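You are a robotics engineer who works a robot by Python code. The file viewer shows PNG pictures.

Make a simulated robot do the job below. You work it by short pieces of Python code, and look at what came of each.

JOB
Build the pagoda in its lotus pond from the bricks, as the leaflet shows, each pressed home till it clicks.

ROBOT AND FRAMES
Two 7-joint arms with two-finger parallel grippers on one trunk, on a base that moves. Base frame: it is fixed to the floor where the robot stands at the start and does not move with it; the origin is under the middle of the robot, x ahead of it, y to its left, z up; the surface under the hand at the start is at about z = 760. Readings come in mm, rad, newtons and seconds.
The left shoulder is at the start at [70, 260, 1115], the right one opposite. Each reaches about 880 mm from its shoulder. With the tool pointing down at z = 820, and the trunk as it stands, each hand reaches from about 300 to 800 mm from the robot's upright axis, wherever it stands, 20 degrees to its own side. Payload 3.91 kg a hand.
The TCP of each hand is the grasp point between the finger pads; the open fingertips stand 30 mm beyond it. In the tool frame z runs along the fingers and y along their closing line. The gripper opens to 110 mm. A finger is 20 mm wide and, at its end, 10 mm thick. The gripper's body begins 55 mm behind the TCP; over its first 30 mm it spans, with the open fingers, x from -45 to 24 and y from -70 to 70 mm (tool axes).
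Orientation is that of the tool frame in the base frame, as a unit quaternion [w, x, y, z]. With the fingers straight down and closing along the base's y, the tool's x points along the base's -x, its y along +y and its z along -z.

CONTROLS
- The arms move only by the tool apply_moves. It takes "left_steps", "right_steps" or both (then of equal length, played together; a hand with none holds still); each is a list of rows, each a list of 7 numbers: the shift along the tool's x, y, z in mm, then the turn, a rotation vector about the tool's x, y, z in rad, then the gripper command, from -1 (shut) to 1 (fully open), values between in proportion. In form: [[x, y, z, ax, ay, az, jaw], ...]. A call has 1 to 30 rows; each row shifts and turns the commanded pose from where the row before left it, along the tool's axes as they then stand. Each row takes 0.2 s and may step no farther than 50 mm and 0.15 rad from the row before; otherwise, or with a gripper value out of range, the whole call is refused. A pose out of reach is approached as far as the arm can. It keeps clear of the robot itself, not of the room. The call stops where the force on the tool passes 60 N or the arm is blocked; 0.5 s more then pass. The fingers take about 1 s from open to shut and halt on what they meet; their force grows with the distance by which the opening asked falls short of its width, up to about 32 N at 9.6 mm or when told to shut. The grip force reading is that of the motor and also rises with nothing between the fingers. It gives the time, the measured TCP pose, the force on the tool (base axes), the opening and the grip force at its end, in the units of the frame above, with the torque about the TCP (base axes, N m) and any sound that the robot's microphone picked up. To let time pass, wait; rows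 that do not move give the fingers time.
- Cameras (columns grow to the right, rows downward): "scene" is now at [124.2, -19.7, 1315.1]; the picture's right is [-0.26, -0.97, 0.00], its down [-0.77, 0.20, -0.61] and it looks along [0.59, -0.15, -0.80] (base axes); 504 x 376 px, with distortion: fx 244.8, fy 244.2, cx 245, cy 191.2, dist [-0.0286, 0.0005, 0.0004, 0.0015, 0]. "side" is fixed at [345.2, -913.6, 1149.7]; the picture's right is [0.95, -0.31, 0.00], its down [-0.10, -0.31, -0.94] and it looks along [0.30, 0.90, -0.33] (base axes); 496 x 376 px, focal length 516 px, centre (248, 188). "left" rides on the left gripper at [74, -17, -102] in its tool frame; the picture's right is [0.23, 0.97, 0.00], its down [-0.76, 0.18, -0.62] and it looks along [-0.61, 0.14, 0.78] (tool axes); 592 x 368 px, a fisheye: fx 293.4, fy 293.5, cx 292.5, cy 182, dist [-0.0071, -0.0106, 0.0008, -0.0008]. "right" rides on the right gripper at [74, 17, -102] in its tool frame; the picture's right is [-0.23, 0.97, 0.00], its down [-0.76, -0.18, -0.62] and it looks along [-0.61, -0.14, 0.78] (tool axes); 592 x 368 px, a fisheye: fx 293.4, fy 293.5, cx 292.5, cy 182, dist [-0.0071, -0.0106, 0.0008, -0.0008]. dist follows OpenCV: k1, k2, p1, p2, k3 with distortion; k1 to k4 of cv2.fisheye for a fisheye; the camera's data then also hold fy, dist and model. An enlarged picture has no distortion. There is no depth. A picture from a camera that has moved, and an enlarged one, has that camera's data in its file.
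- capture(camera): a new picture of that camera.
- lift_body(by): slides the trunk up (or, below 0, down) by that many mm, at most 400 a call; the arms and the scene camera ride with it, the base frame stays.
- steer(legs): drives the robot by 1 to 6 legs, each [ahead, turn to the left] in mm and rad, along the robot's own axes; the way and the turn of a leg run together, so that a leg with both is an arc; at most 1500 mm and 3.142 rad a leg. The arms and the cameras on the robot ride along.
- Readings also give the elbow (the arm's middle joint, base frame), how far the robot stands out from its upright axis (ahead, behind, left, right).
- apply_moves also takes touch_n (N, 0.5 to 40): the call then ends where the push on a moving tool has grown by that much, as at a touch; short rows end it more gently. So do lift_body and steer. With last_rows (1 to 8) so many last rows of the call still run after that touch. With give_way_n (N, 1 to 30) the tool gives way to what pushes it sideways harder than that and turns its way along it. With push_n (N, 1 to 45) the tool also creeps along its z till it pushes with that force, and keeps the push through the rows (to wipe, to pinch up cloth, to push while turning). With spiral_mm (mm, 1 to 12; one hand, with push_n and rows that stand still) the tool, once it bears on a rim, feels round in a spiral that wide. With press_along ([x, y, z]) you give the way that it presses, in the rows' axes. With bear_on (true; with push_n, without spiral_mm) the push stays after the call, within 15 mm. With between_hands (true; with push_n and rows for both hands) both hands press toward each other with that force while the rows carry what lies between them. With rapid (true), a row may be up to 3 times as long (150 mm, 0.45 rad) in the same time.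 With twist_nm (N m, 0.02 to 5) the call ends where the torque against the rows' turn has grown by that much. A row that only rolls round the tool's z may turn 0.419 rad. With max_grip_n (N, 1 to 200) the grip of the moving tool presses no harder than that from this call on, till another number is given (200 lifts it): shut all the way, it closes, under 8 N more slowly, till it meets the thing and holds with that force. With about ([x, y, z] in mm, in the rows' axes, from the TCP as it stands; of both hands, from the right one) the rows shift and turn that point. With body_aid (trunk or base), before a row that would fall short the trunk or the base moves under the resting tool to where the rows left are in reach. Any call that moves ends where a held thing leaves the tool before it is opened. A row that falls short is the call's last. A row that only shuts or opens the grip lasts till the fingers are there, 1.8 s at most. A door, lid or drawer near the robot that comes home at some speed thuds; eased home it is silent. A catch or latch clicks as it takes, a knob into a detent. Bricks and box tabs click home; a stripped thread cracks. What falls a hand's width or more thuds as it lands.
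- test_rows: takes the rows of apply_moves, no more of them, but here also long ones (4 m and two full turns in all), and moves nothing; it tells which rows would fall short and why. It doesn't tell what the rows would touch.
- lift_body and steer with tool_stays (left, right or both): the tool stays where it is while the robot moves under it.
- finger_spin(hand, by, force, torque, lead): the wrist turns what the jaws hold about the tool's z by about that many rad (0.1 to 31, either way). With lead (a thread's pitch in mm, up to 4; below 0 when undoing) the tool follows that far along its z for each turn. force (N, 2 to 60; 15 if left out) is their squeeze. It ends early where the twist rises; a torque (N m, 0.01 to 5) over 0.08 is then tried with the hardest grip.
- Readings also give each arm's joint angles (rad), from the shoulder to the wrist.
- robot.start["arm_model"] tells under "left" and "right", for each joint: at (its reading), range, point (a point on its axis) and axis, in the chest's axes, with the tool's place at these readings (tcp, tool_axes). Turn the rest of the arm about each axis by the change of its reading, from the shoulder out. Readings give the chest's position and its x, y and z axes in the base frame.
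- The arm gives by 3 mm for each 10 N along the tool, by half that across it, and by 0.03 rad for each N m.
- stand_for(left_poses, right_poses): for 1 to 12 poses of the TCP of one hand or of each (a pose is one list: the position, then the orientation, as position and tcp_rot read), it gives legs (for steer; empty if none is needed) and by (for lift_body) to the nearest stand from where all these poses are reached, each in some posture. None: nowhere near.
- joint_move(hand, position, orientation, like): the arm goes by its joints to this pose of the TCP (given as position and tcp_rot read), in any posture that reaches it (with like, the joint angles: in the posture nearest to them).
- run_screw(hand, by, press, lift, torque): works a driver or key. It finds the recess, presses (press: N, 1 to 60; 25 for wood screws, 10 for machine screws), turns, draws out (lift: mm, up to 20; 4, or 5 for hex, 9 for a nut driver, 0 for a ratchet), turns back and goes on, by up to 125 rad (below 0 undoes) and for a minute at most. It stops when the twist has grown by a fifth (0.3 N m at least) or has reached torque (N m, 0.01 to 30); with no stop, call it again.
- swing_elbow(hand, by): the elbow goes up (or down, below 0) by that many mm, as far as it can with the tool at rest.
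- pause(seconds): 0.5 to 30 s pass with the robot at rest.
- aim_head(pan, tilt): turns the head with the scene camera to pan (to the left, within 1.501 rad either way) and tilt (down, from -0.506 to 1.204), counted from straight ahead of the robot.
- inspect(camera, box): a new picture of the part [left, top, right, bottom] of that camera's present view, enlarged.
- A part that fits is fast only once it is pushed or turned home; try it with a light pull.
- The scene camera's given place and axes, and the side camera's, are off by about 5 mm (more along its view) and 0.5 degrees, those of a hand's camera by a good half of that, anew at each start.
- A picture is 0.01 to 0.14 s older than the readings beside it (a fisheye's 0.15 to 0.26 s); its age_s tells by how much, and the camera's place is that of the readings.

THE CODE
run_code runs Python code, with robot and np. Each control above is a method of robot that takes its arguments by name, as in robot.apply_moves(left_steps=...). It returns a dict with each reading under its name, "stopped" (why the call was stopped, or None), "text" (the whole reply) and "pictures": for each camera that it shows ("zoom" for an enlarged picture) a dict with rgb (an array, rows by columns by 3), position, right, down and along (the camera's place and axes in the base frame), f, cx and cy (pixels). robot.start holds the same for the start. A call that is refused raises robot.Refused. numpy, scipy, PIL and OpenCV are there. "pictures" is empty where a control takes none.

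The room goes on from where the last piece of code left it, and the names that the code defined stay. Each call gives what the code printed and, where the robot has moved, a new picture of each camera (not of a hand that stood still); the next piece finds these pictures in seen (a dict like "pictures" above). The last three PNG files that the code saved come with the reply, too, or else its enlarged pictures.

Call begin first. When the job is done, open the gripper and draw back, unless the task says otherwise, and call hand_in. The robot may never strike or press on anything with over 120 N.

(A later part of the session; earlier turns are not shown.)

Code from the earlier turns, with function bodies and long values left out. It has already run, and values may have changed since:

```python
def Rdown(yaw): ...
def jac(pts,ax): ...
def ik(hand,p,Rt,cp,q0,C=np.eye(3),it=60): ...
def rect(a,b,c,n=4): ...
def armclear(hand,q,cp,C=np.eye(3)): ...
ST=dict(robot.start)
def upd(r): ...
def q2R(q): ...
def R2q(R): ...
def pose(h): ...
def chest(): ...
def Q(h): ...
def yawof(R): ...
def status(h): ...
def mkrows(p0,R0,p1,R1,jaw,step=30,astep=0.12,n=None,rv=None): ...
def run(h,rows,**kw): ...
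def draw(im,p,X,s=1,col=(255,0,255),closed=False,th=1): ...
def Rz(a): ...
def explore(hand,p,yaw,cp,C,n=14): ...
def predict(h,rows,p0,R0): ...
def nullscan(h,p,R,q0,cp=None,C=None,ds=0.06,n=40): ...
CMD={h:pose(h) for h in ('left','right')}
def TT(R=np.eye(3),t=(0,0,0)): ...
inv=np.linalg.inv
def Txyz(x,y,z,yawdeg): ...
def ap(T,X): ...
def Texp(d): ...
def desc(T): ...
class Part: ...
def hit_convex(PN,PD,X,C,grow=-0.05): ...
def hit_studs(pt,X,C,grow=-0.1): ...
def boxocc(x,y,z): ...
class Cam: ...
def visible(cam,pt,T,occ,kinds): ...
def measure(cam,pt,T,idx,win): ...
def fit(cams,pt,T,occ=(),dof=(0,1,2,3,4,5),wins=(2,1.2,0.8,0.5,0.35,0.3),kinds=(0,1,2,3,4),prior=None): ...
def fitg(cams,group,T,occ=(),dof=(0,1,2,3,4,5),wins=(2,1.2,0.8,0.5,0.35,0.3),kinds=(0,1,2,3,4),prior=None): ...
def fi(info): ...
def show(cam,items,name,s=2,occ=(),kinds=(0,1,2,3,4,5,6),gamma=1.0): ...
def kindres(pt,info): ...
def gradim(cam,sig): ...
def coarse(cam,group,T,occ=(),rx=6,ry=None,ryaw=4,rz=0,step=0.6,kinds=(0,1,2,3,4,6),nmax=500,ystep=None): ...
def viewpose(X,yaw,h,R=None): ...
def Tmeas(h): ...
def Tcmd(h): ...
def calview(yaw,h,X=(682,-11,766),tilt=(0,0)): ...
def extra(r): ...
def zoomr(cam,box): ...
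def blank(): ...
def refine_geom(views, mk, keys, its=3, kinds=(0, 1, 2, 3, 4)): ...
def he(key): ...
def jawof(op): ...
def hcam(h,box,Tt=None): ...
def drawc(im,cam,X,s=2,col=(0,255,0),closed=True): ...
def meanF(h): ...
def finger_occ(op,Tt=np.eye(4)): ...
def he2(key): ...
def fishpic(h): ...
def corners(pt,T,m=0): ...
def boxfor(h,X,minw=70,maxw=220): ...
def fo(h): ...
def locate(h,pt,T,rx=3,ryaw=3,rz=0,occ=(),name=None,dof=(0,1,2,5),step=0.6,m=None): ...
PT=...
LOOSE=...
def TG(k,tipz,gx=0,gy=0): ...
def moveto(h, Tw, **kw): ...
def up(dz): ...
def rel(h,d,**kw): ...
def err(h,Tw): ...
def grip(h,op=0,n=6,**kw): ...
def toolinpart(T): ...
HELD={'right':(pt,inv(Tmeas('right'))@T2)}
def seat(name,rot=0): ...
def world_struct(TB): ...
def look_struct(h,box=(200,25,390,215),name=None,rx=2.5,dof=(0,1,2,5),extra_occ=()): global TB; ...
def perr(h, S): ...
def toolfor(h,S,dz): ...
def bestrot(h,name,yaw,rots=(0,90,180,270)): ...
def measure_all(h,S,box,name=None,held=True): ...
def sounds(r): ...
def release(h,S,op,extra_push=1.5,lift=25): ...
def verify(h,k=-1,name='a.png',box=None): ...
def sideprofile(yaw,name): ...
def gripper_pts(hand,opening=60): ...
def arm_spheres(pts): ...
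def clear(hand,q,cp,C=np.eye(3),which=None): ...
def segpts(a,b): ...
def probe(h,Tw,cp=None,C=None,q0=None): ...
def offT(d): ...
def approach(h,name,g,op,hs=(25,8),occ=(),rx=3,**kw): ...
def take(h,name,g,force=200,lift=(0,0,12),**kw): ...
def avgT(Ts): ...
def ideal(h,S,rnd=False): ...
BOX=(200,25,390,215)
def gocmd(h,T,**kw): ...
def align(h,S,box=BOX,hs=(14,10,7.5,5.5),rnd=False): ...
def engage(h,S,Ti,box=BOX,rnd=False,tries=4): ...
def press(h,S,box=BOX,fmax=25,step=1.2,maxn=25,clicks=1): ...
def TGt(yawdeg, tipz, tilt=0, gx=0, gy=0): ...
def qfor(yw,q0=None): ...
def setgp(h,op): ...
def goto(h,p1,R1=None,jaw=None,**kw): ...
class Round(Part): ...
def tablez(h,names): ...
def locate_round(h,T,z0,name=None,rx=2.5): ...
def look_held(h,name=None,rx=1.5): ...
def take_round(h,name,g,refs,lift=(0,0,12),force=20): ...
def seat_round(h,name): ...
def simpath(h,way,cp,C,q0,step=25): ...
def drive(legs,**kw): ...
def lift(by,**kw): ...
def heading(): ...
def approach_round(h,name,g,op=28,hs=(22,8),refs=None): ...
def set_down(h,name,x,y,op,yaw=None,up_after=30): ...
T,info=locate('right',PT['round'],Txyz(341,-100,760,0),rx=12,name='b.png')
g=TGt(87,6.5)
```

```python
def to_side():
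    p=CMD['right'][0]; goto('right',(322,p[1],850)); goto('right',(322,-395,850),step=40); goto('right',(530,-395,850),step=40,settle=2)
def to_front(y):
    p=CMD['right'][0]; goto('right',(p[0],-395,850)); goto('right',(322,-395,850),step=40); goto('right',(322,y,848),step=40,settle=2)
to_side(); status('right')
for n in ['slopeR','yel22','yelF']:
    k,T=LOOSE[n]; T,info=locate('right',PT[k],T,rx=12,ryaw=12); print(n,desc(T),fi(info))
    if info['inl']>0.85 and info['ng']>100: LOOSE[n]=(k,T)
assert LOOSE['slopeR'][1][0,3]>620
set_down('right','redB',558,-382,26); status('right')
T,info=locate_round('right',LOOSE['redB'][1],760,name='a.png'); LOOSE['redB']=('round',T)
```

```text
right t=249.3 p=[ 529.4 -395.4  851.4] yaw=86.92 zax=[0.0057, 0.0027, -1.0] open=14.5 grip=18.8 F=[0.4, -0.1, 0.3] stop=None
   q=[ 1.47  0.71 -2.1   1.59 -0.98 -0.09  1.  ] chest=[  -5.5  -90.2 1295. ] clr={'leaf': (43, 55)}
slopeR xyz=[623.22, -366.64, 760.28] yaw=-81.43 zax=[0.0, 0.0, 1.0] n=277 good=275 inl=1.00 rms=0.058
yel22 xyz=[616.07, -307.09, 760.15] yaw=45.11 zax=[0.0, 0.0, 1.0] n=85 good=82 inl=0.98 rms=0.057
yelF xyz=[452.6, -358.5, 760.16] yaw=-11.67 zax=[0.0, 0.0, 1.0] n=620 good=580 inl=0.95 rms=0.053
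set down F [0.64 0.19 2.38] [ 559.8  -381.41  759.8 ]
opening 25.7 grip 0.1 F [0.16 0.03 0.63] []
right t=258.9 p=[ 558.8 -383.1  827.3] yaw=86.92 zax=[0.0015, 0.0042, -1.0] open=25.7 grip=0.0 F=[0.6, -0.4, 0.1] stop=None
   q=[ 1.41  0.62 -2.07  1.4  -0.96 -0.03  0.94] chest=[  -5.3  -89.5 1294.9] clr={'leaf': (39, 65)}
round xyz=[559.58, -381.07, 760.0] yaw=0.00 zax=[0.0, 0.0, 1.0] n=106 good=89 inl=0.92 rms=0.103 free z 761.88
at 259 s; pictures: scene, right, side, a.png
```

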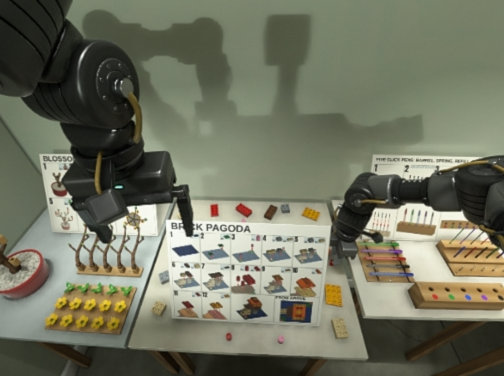

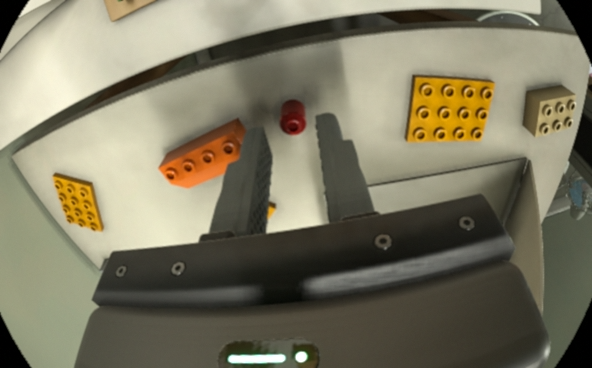

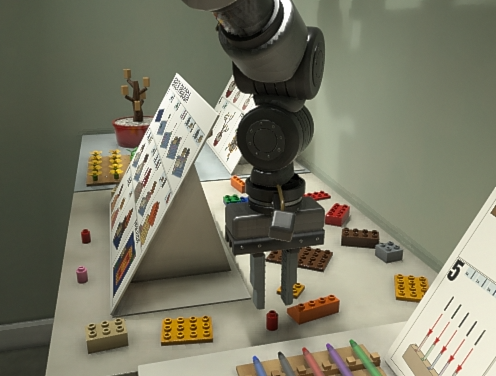

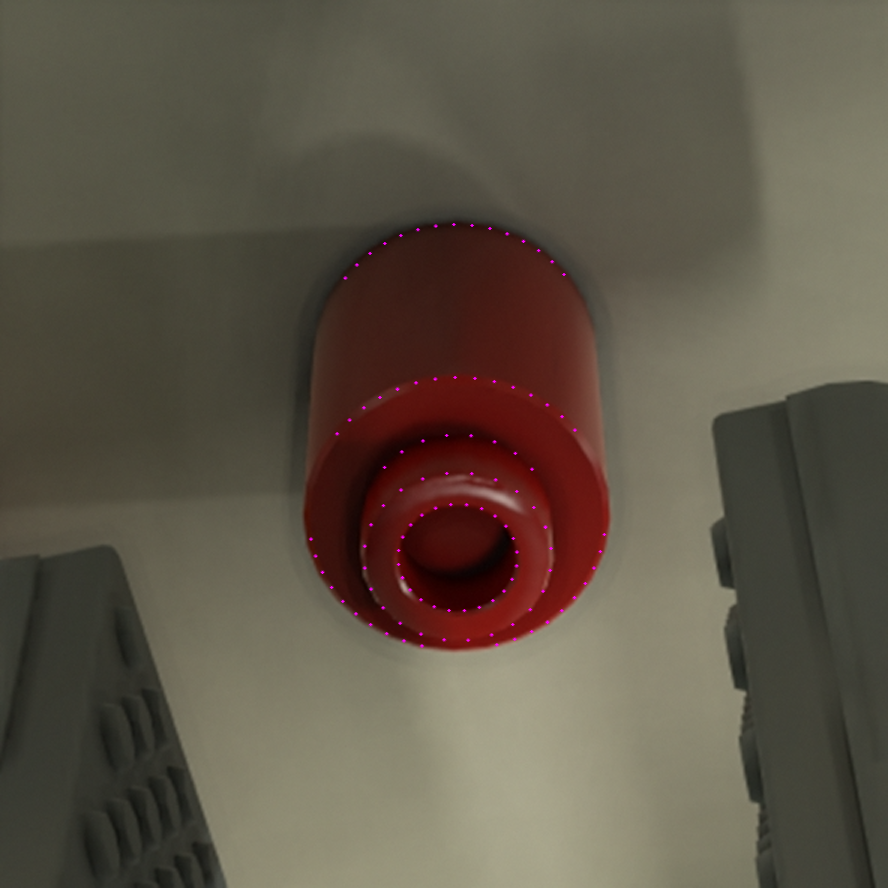

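```python
to_front(-72); status('right')
T,info=locate('right',PT['round'],Txyz(341,-40,760,0),rx=12); print('redA',desc(T),fi(info)); LOOSE['redA']=('round',T)
g=TGt(87,6.5); approach_round('right','redA',g); take_round('right','redA',g,None,lift=(0,0,15))
to_side(); set_down('right','redA',517,-384,26); status('right')
T,info=locate_round('right',LOOSE['redA'][1],760,name='a.png'); LOOSE['redA']=('round',T)
```

```text
right t=263.6 p=[322.4 -71.6 849.8] yaw=86.76 zax=[0.0001, 0.0028, -1.0] open=25.7 grip=0.1 F=[0.7, 0.2, 0.4] stop=None
   q=[ 1.34 -0.08 -2.01  1.9  -1.23 -0.35  2.1 ] chest=[  -4.2  -88.7 1293.4] clr={'leaf': (109, 58)}
redA xyz=[343.15, -41.9, 760.18] yaw=0.00 zax=[0.0, 0.0, 1.0] n=53 good=41 inl=0.93 rms=0.069
round xyz=[342.52, -42.11, 760.0] yaw=0.00 zax=[0.0, 0.0, 1.0] n=106 good=94 inl=0.90 rms=0.086 free z 760.2
err [-1.08  1.19 -0.3   0.    0.16 -0.41]
round xyz=[342.16, -40.82, 760.0] yaw=0.00 zax=[0.0, 0.0, 1.0] n=104 good=101 inl=0.97 rms=0.088 free z 760.42
err [ 0.66 -0.22 -0.1   0.    0.16 -0.08]
F [0.14 0.19 0.05]
opening 14.6 grip 18.6 F [ 0.06 -0.2   0.23] []
round xyz=[342.68, -41.11, 760.0] yaw=0.00 zax=[0.0, 0.0, 1.0] n=81 good=79 inl=1.00 rms=0.079 free z 759.42
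after xyz=[0.02, 0.11, 35.8] yaw=-93.00 zax=[-0.0057, 0.0001, -1.0]
held xyz=[0.03, 0.16, 35.8] yaw=-93.00 zax=[-0.0063, -0.0024, -1.0] xyz=[342.4, -40.97, 774.5] yaw=-0.00 zax=[-0.0007, -0.0025, 1.0] n=81 good=80 inl=0.99 rms=0.072 14.6
right t=271.0 p=[342.4 -40.9 810.3] yaw=87.00 zax=[-0.0057, 0.0001, -1.0] open=14.6 grip=18.6 F=[-0.4, -0.1, -0.4] stop=None
   q=[ 1.28 -0.13 -2.04  1.66 -1.16 -0.32  1.93] chest=[  -3.7  -89.  1290.7] clr={'leaf': (86, 27)}
set down F [-0.29 -0.3   2.35] [ 518.29 -384.06  760.7 ]
opening 25.7 grip 0.0 F [-0.07 -0.01  0.13] []
right t=283.4 p=[ 516.9 -384.5  826.7] yaw=86.92 zax=[-0.0115, -0.0053, -0.9999] open=25.7 grip=0.0 F=[-0.3, 0.4, 1.1] stop=None
   q=[ 1.41  0.69 -2.07  1.57 -0.98 -0.12  1.02] chest=[  -4.1  -89.5 1292.6] clr={'leaf': (29, 48)}
round xyz=[517.25, -383.81, 760.0] yaw=-0.16 zax=[0.0, 0.0, 1.0] n=109 good=96 inl=0.92 rms=0.088 free z 761.46
at 283 s; pictures: scene, right, side, a.png
```

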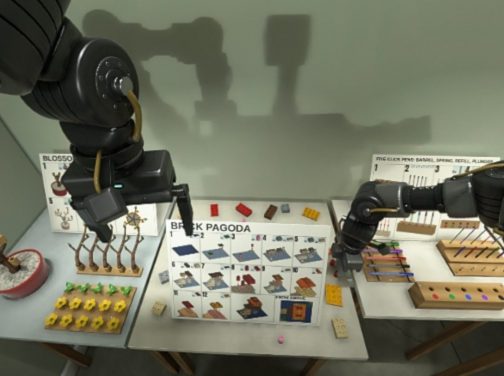

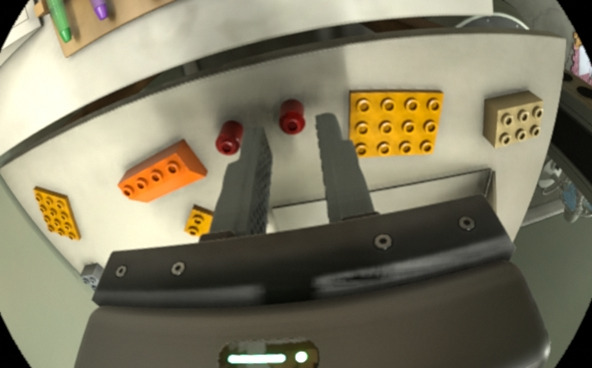

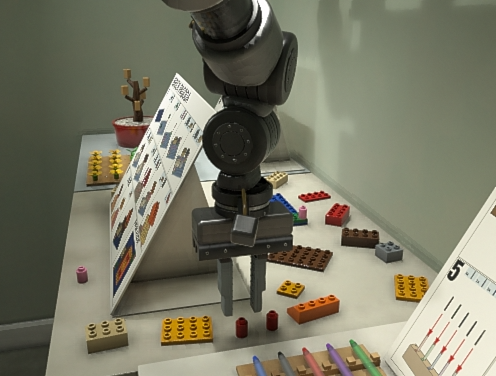

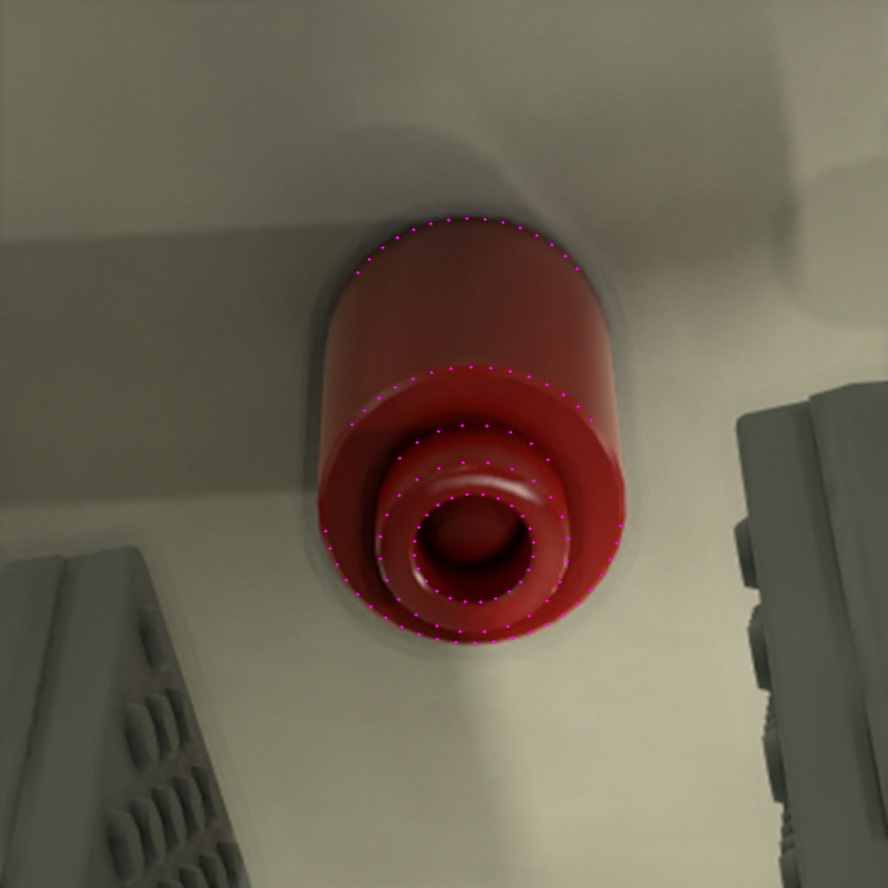

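```python
to_front(-215)
g=TGt(87,6.5); approach_round('right','pinkF',g); take_round('right','pinkF',g,None,lift=(0,0,15))
goto('right',(322,-182,850)); goto('right',(322,-395,850),step=40); goto('right',(400,-410,950)); goto('right',(440,-400,1120)); goto('right',(447,-340,1125),67); status('right')
```

```text
round xyz=[331.91, -181.43, 760.0] yaw=0.00 zax=[0.0, 0.0, 1.0] n=106 good=94 inl=0.89 rms=0.078 free z 760.33
err [ 1.11 -0.83  0.7  -0.07  0.25  0.16]
round xyz=[331.88, -181.79, 760.0] yaw=0.00 zax=[0.0, 0.0, 1.0] n=104 good=100 inl=0.96 rms=0.082 free z 760.58
err [ 0.18 -0.89  0.1  -0.01 -0.32  0.08]
F [ 0.08 -0.17  0.08]
opening 14.6 grip 18.4 F [ 0.07 -0.17  0.24] []
round xyz=[331.77, -180.98, 760.0] yaw=0.00 zax=[0.0, 0.0, 1.0] n=79 good=74 inl=1.00 rms=0.078 free z 759.93
after xyz=[-0.27, -0.32, 36.8] yaw=-93.24 zax=[0.0028, -0.0001, -1.0]
held xyz=[-0.18, -0.28, 36.8] yaw=-93.24 zax=[0.0007, 0.0001, -1.0] xyz=[332.36, -180.93, 775.2] yaw=0.00 zax=[-0.0021, 0.0002, 1.0] n=80 good=77 inl=0.97 rms=0.072 14.6
right t=294.9 p=[ 332.1 -181.2  812. ] yaw=86.76 zax=[0.0028, -0.0001, -1.0] open=14.6 grip=18.7 F=[0.0, -0.5, -0.6] stop=None
   q=[ 1.28  0.21 -2.1   2.02 -1.15 -0.51  1.91] chest=[  -3.8  -89.5 1292. ] clr={'leaf': (89, 28)}
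right t=301.7 p=[ 446.  -341.6 1124.3] yaw=66.84 zax=[0.0039, 0.005, -1.0] open=14.6 grip=18.8 F=[0.7, -0.4, 0.3] stop=None
   q=[ 2.21  0.74 -2.1   2.24 -1.23  0.31  1.92] chest=[  -4.5  -88.6 1288.4] clr={}
at 302 s; pictures: scene, right, side, a.png
```

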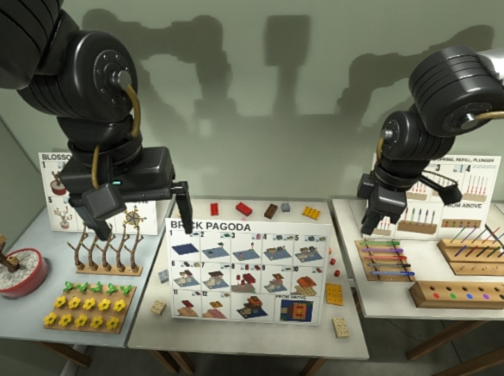

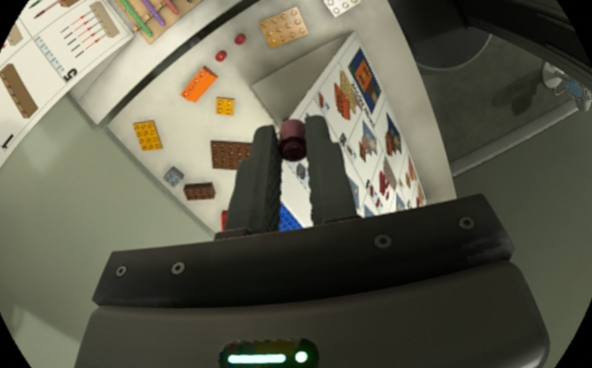

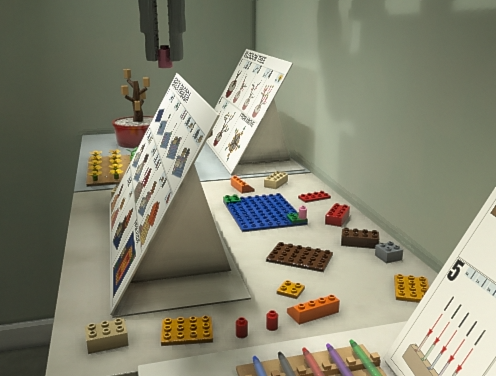

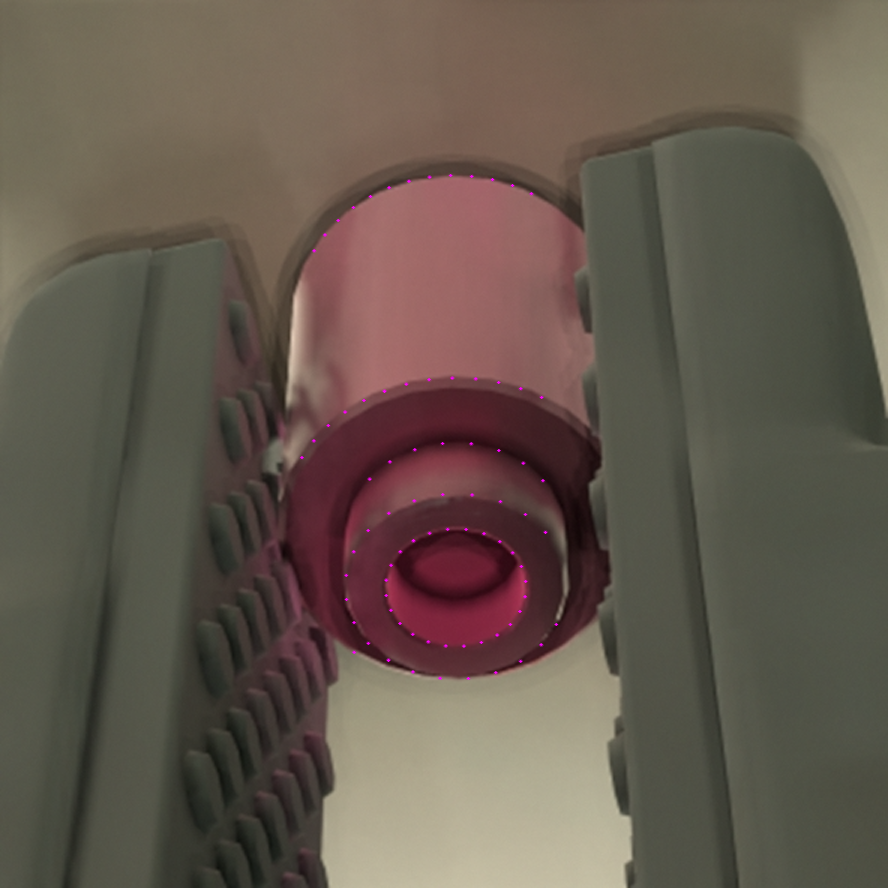

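```python
drive([[172,0]]); drive([[0,np.radians(34)-heading()]]); status('right')
goto('right',(680,-20,1050),87); goto('right',(680,10,940)); goto('right',(650,30,860),settle=2); status('right')
look_held('right'); T,info=look_struct('right',rx=5,name='a.png'); print(desc(T),fi(info))
S=seat_round('right','pink1'); Ti=ideal('right',S,True); gocmd('right',up(24)@Ti,settle=3); status('right')
Ti=align('right',S,rnd=True)
ok=engage('right',S,Ti,rnd=True); print(ok)
e,info=measure_all('right',S,BOX,'b.png'); print(e,fi(info))
```

```text
drive None [163.0, -74.8, 0.082] []
drive None [169.4, -74.0, 0.591] []
right t=306.1 p=[ 683.2  -74.3 1124.6] yaw=96.32 zax=[0.001, 0.0071, -1.0] open=14.6 grip=18.6 F=[-0.6, -0.1, 0.6] stop=None
   q=[ 2.2   0.74 -2.09  2.23 -1.23  0.31  1.92] chest=[ 167.6  -75.1 1288.9] clr={'wall': (72, 100)}
right t=310.0 p=[648.2  29.4 859.1] yaw=86.92 zax=[-0.0015, -0.0014, -1.0] open=14.6 grip=18.7 F=[-0.5, 0.4, -0.1] stop=None
   q=[ 1.52  0.37 -2.17  1.81 -0.98 -0.18  2.04] chest=[ 166.7  -74.7 1293.1] clr={'leaf': (59, 77), 'wall': (58, 100)}
xyz=[680.36, -11.27, 759.22] yaw=-92.99 zax=[0.0, 0.0, 1.0] n=742 good=679 inl=0.94 rms=0.066
right t=311.3 p=[629.1  64.7 835.2] yaw=86.92 zax=[-0.0015, -0.0014, -1.0] open=14.6 grip=18.6 F=[-0.5, -0.6, -0.1] stop=None
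   q=[ 1.46  0.27 -2.15  1.7  -0.98 -0.18  2.06] chest=[ 167.3  -74.6 1292.6] clr={'leaf': (36, 70), 'stand': (99, 52), 'wall': (76, 100)}
align 14 [ 0.01 -0.07 13.2   0.24  0.09  0.01] n=415 good=381 inl=0.98 rms=0.064 [ 0.25  0.15 -0.08]
align 10 [ 0.14  0.12 10.25 -0.05  0.03  0.03] n=407 good=370 inl=0.97 rms=0.062 [-0.21 -0.02 -0.04]
align 7.5 [ 0.2   0.17  8.1  -0.05  0.08  0.04] n=397 good=363 inl=0.97 rms=0.064 [-0.03 -0.09 -0.22]
align 5.5 [ 0.09  0.08  5.36 -0.07  0.04  0.04] n=388 good=359 inl=0.98 rms=0.065 [-0.38  0.29  0.13]
engage [ 0.02 -0.44  3.57 -0.26  0.1   0.19] [ 0.05 -0.02  2.41] []
True
[ 0.01 -0.45  3.58 -0.25  0.09  0.18] n=392 good=366 inl=0.98 rms=0.062
at 316 s; pictures: scene, right, left, side, a.png, b.png
```

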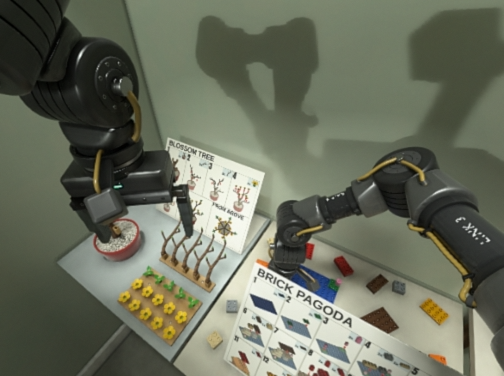

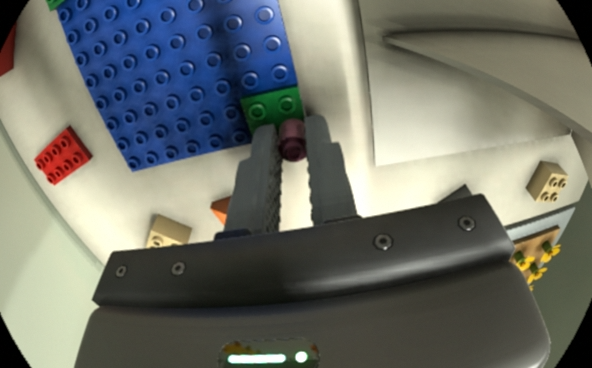

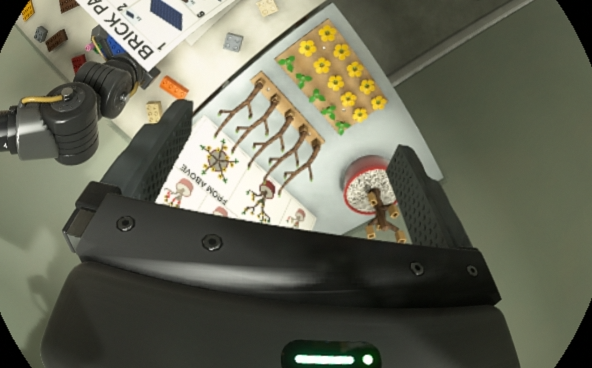

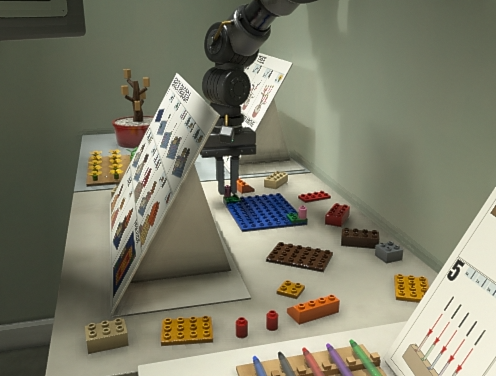

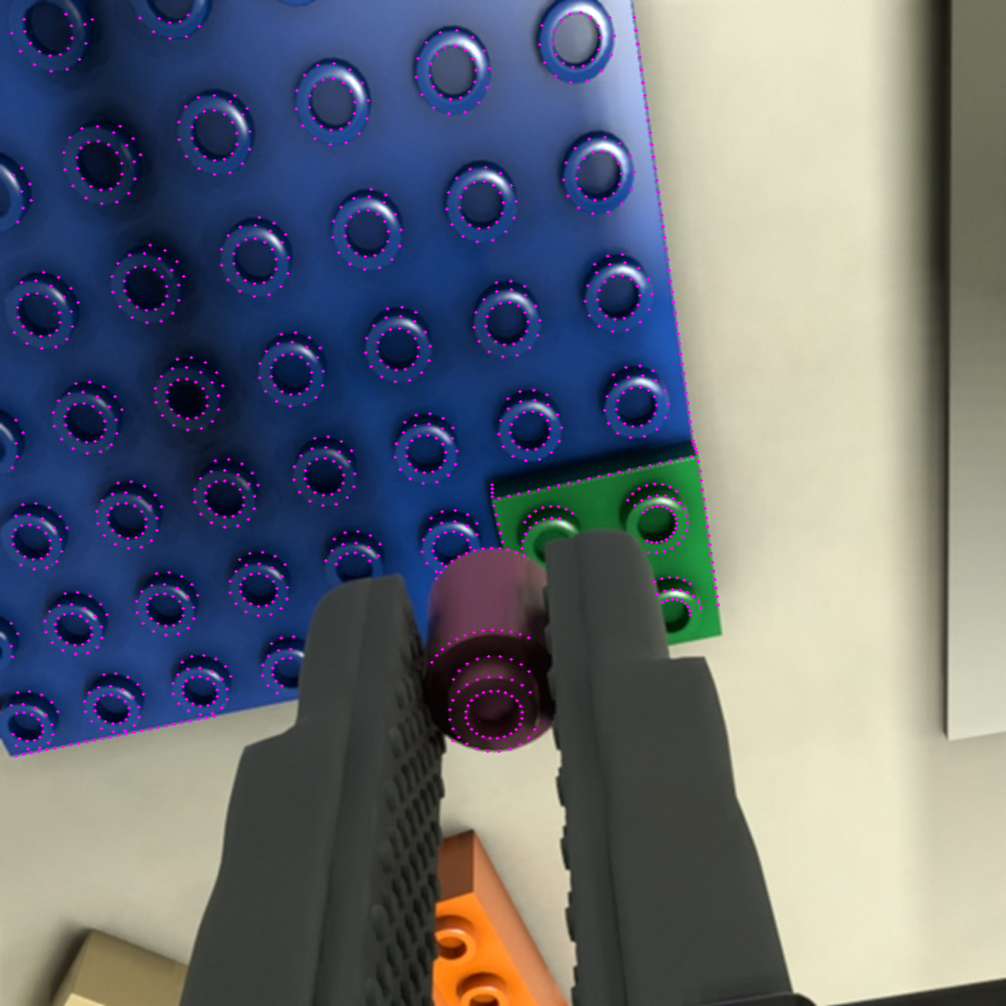

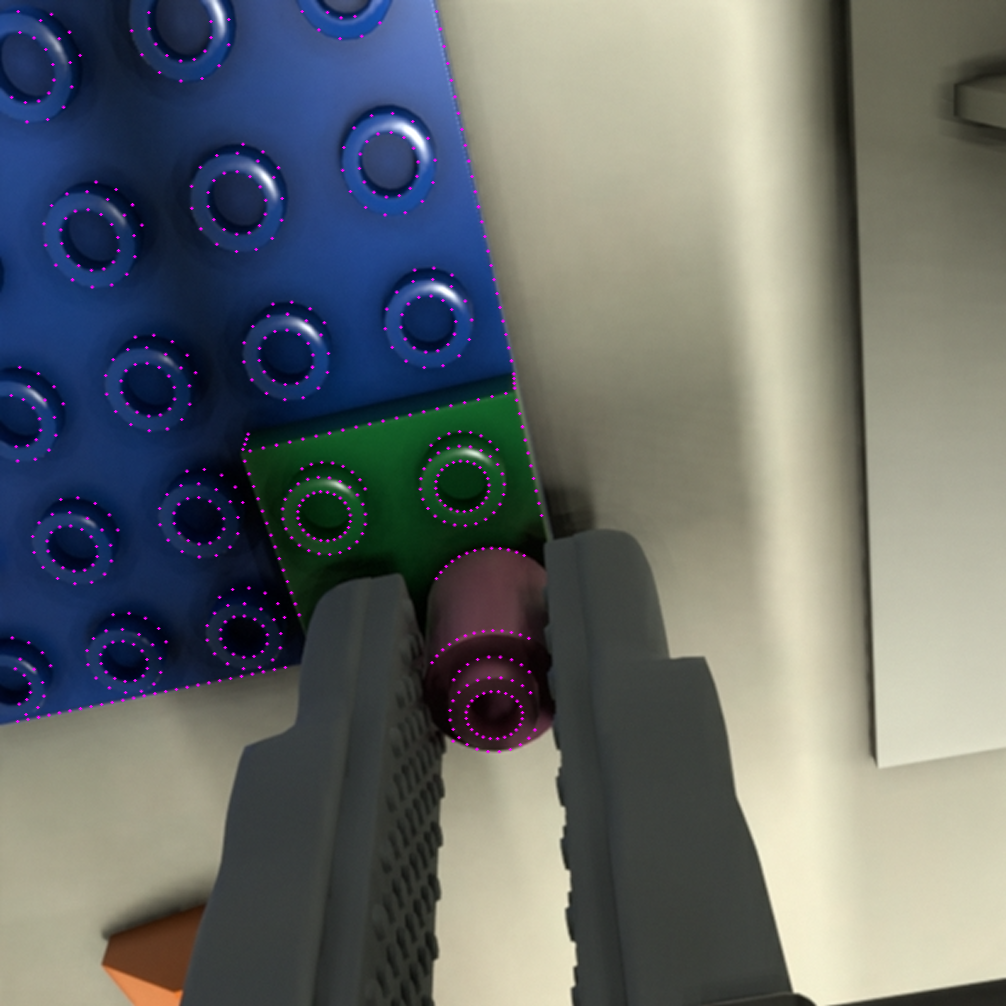

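```python
hd=press('right',S,fmax=10,step=1.0)
if any('click' in x for x in hd):
    release('right',S,26,lift=30); verify('right'); del LOOSE['pinkF']
```

```text
0 F [-0.2  -0.54  3.88] tq [0.0, -0.02, 0.03] e [ 0.02 -0.43  2.69 -0.1   0.11  0.19] Hz 36.8 []
1 F [-0.52 -0.48  4.  ] tq [-0.03, -0.02, 0.02] e [ 0.01 -0.43  1.85 -0.09  0.13  0.18] Hz 36.8 []
2 F [-0.66 -0.08  3.51] tq [-0.03, 0.0, 0.02] e [-0.02 -0.4   0.97 -0.01  0.13  0.18] Hz 36.8 ['heard: click']
extra [ 0.36 -0.91  8.22] []
unload [ 0.07 -0.49  3.45] []
unload [-0.39 -0.25  0.83] []
opening 25.7 grip 0.1 F [-0.06 -0.15  0.12] []
verify: struct xyz=[682.24, -10.56, 759.09] yaw=-93.22 zax=[0.0, 0.0, 1.0] n=347 good=329 inl=0.99 rms=0.060 | part off [-0.12 -0.43  0.8 ] [0. 0. 0.] n=84 good=79 inl=0.98 rms=0.063
at 326 s; pictures: scene, right, side, a.png
```

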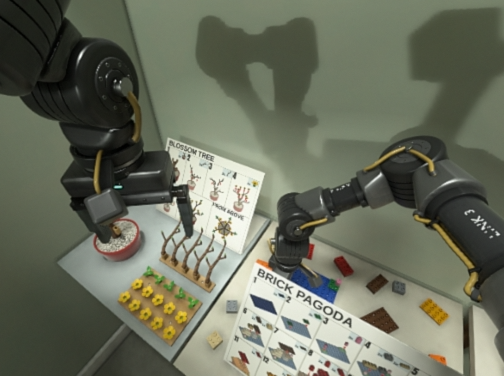

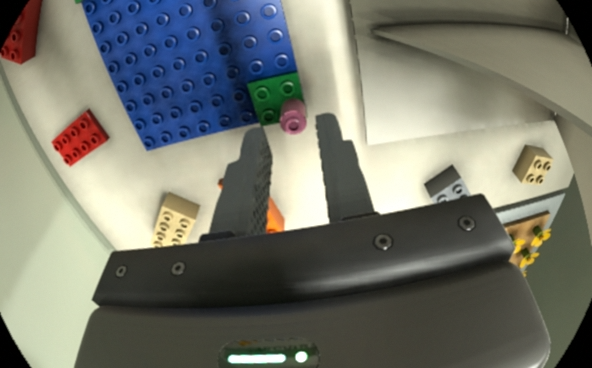

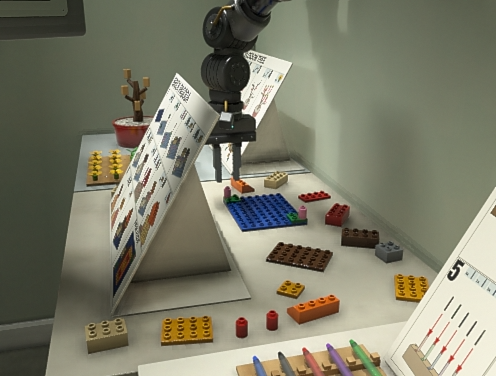

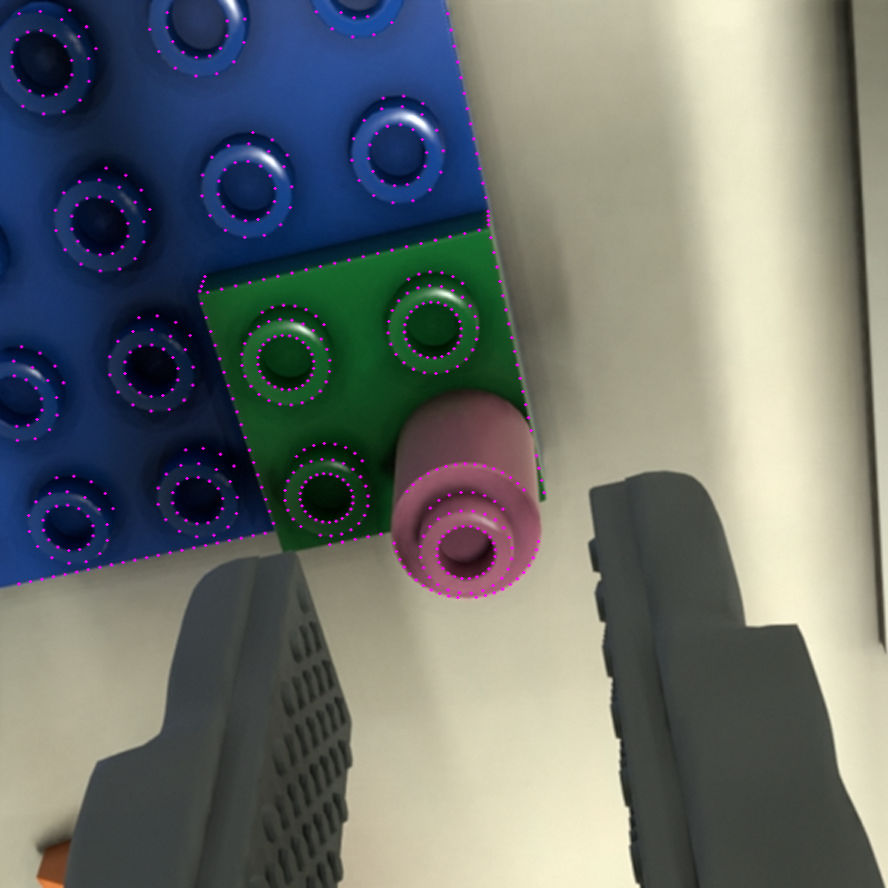

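```python
goto('right',(690,70,865),60,jaw=jawof(42)); 
g=TG(0,7)
T=approach('right','tan24',g,42,hs=((-22,-22,36),(-3,-3,20),(0,0,6))); status('right')
take('right','tan24',g,lift=(-3,-3,14))
```

```text
tan24 xyz=[769.4, 144.86, 761.27] yaw=43.38 zax=[0.0, 0.0, 1.0] n=423 good=411 inl=0.98 rms=0.065 err [-1.3   0.46  0.87  0.    0.   -0.56]
tan24 xyz=[770.35, 144.17, 760.07] yaw=43.26 zax=[0.0, 0.0, 1.0] n=419 good=402 inl=0.97 rms=0.077 err [-0.25 -0.33 -1.23  0.04 -0.11 -0.07]
tan24 xyz=[769.85, 145.0, 760.47] yaw=43.27 zax=[0.0, 0.0, 1.0] n=419 good=399 inl=0.96 rms=0.075 err [-0.15 -0.1  -0.13  0.    0.   -0.05]
right t=331.7 p=[770.  145.1 803.9] yaw=43.33 zax=[0.0, 0.0, -1.0] open=41.6 grip=0.1 F=[-0.1, -1.4, 0.2] stop=None
   q=[ 1.32  0.03 -2.15  0.71 -0.99  0.25  2.24] chest=[ 167.1  -76.  1293.1] clr={'wall': (56, 50), 'blossom': (28, 16)}
F [-0.02 -0.1  -0.25]
before xyz=[-0.01, 0.05, 37.21] yaw=-179.89 zax=[-0.0007, -0.0019, -1.0] n=422 good=407 inl=0.97 rms=0.076
opening 30.4 grip 32.0 F [0.08 0.08 0.01] []
after xyz=[-0.02, 0.1, 37.19] yaw=179.58 zax=[-0.0019, 0.0007, -1.0] n=373 good=343 inl=0.93 rms=0.063
held xyz=[-0.02, 0.11, 37.26] yaw=179.64 zax=[-0.0019, 0.003, -1.0] n=373 good=348 inl=0.94 rms=0.061 30.4
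right t=336.5 p=[767.4 139.8 810.8] yaw=42.92 zax=[-0.0019, -0.0007, -1.0] open=30.4 grip=32.0 F=[-1.1, 0.2, -0.1] stop=None
   q=[ 1.34  0.06 -2.11  0.79 -1.01  0.21  2.26] chest=[ 167.1  -75.9 1293.1] clr={'wall': (58, 52), 'blossom': (35, 21)}
at 337 s; pictures: scene, right, side, a.png
```

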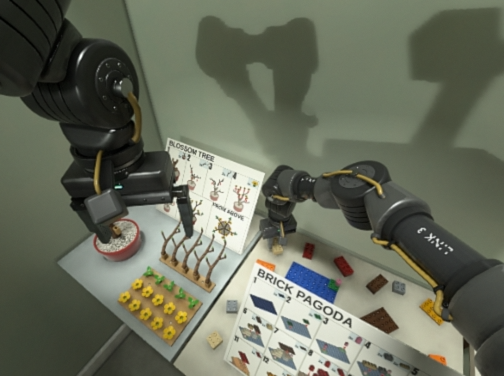

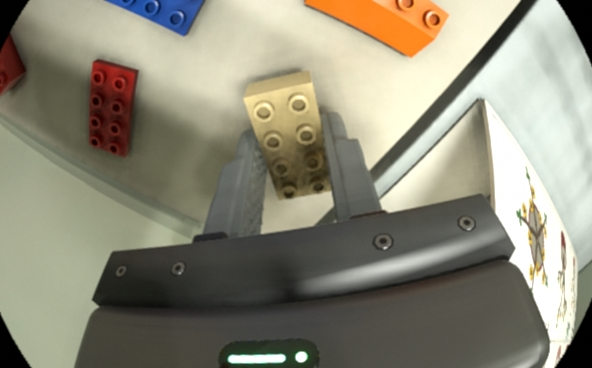

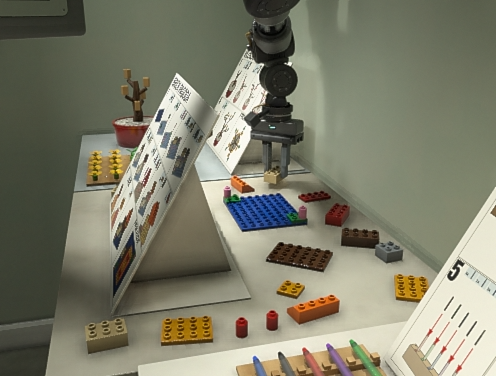

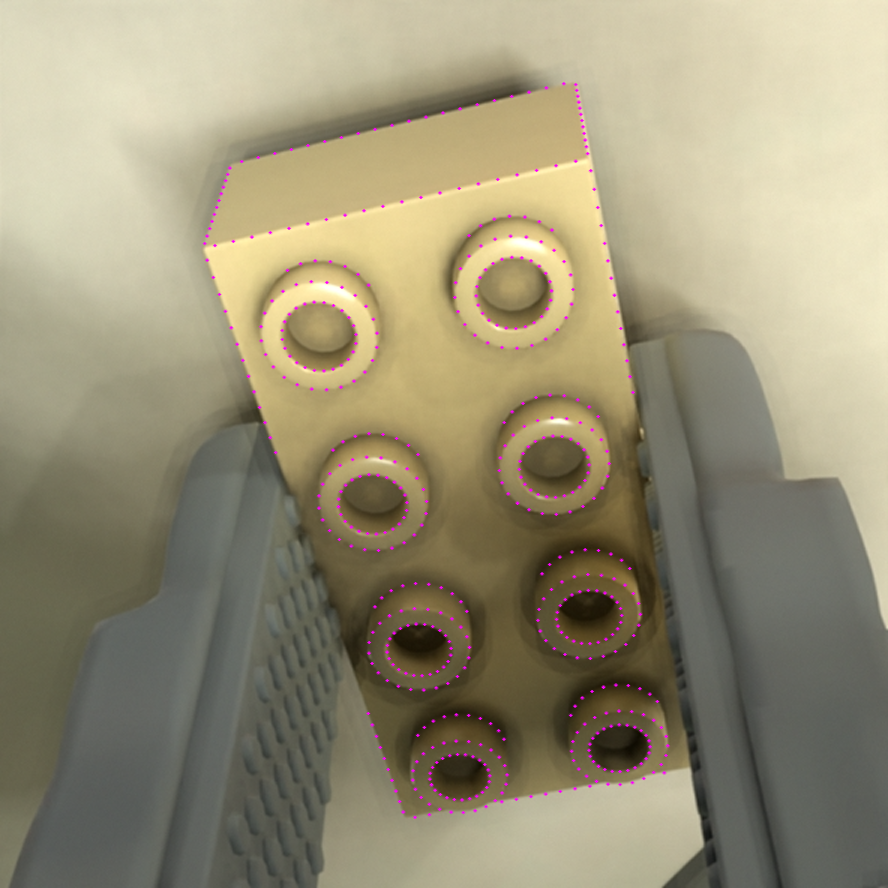

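```python
def place(h,name,yaw,rots=(0,90,180,270),box=BOX,fmax=20,step=1.3,hover=30,clicks=1,pre=None):
    global S
    S=bestrot(h,name,yaw,rots); Tw=toolfor(h,S,hover)
    moveto(h,up(20)@Tw); moveto(h,Tw,settle=3,step=10); status(h)
    look_held(h); T,info=look_struct(h,box,rx=4); print(desc(T),fi(info))
    Ti=align(h,S,box); hd=[]
    if engage(h,S,Ti,box): hd=press(h,S,box,fmax=fmax,step=step,clicks=clicks)
    e,info=measure_all(h,S,box,'b.png'); return hd
goto('right',(750,115,850)); goto('right',(700,50,860),87)
hd=place('right','tan24',87,rots=(0,180),fmax=32,step=1.5)
```

```text
right t=341.0 p=[684.9  35.2 833.2] yaw=85.95 zax=[-0.0056, 0.003, -1.0] open=30.4 grip=32.2 F=[0.3, -1.0, 0.1] stop=None
   q=[ 1.46  0.39 -2.13  1.63 -0.96 -0.14  1.9 ] chest=[ 167.2  -74.9 1291.4] clr={'wall': (58, 100)}
xyz=[682.61, -12.54, 759.7] yaw=-93.32 zax=[0.0, 0.0, 1.0] n=659 good=591 inl=0.94 rms=0.074
align 14 [ 0.44 -0.77 14.22 -0.43  0.15  0.02] n=539 good=487 inl=0.96 rms=0.067 [-0.09  0.19 -0.1 ]
align 10 [-0.14 -0.17  9.78  0.29 -0.24  0.02] n=519 good=480 inl=0.97 rms=0.074 [-0.01  0.16 -0.46]
align 7.5 [ 0.14 -0.17  6.86  0.29 -0.22  0.05] n=501 good=458 inl=0.96 rms=0.071 [ 0.19  0.23 -0.28]
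align 5.5 [-0.32  0.43  5.3   0.28 -0.26  0.05] n=492 good=447 inl=0.96 rms=0.072 [-0.08  0.   -0.33]
engage [-0.18  0.02  3.73 -0.29  0.17 -0.04] [ 0.2  -0.27  2.65] []
engage [-0.19  0.08  3.92 -0.29  0.13 -0.01] [ 0.16 -0.88  2.57] []
engage [-0.18  0.02  3.76 -0.38  0.09 -0.03] [ 1.05 -0.19  2.4 ] []
engage [-0.18  0.07  3.95 -0.39  0.05 -0.06] [-0.07  1.1   1.94] []
at 355 s; pictures: scene, right, side, b.png
```

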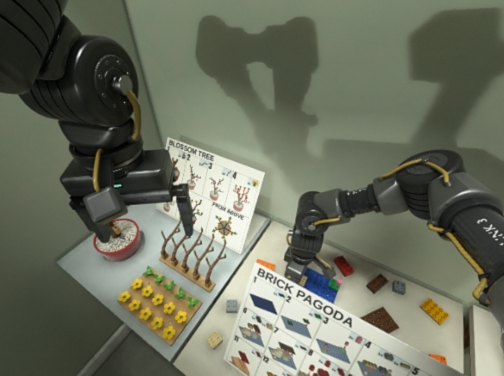

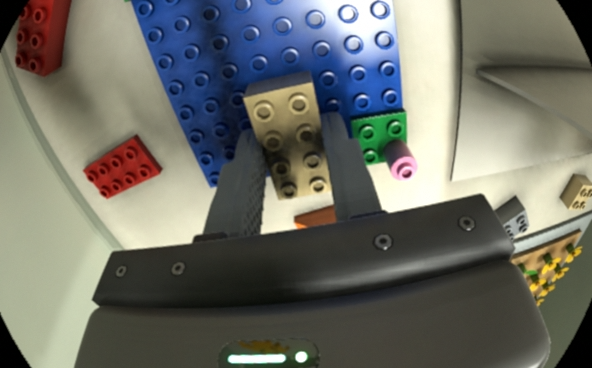

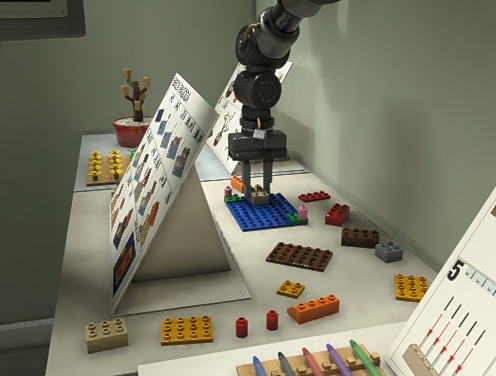

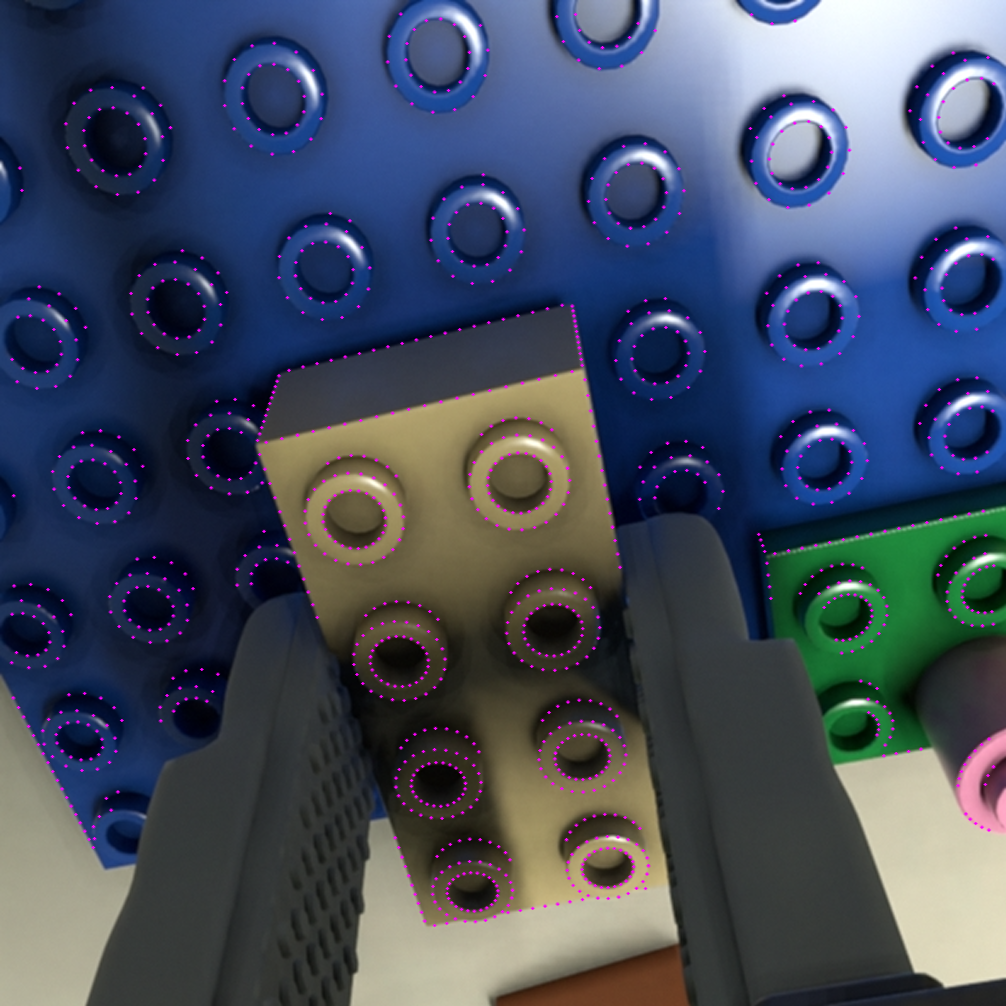

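```python
def engage(h,S,Ti,box=BOX,rnd=False,tries=4):
    for t in range(tries):
        r=gocmd(h,up(2.6)@Ti,settle=4,step=1.5,quiet=True); F=meanF(h); e,info=measure_all(h,S,box); print('engage',e,F,sounds(r))
        if np.abs(e[:2]).max()<0.5 and e[2]<4.2: return True
        I=ideal(h,S,rnd); 
        Ti=Ti.copy(); Ti[:2,3]=0.6*Ti[:2,3]+0.4*I[:2,3]
        if F[2]<1: Ti[2,3]=0.5*(Ti[2,3]+I[2,3])
        gocmd(h,up(6)@Ti,settle=3,step=2)
    return False
Ti=align('right',S,hs=(7.5,5.5)); hd=[]
if engage('right',S,Ti): hd=press('right',S,fmax=32,step=1.5)
e,info=measure_all('right',S,BOX,'b.png')
```

```text
align 7.5 [ 0.12  0.04  6.94  0.38 -0.12  0.05] n=506 good=447 inl=0.94 rms=0.082 [-0.01 -0.01 -0.13]
align 5.5 [ 0.34 -0.08  6.94 -0.27 -0.02  0.07] n=499 good=447 inl=0.95 rms=0.082 [-0.04 -0.02  0.18]
engage [-0.1  -1.04  4.56 -0.21 -0.07 -0.46] [ 0.31 -0.29  2.47] []
engage [ 0.22 -0.2   4.35 -0.23 -0.11 -0.38] [-0.19 -0.27  1.34] []
engage [ 0.21 -0.87  4.49 -0.29  0.01 -0.46] [ 0.13 -0.16  0.18] []
engage [-0.05 -0.52  4.59 -0.22 -0.1  -0.49] [ 0.26 -0.61  3.19] []
at 367 s; pictures: scene, side, b.png
```

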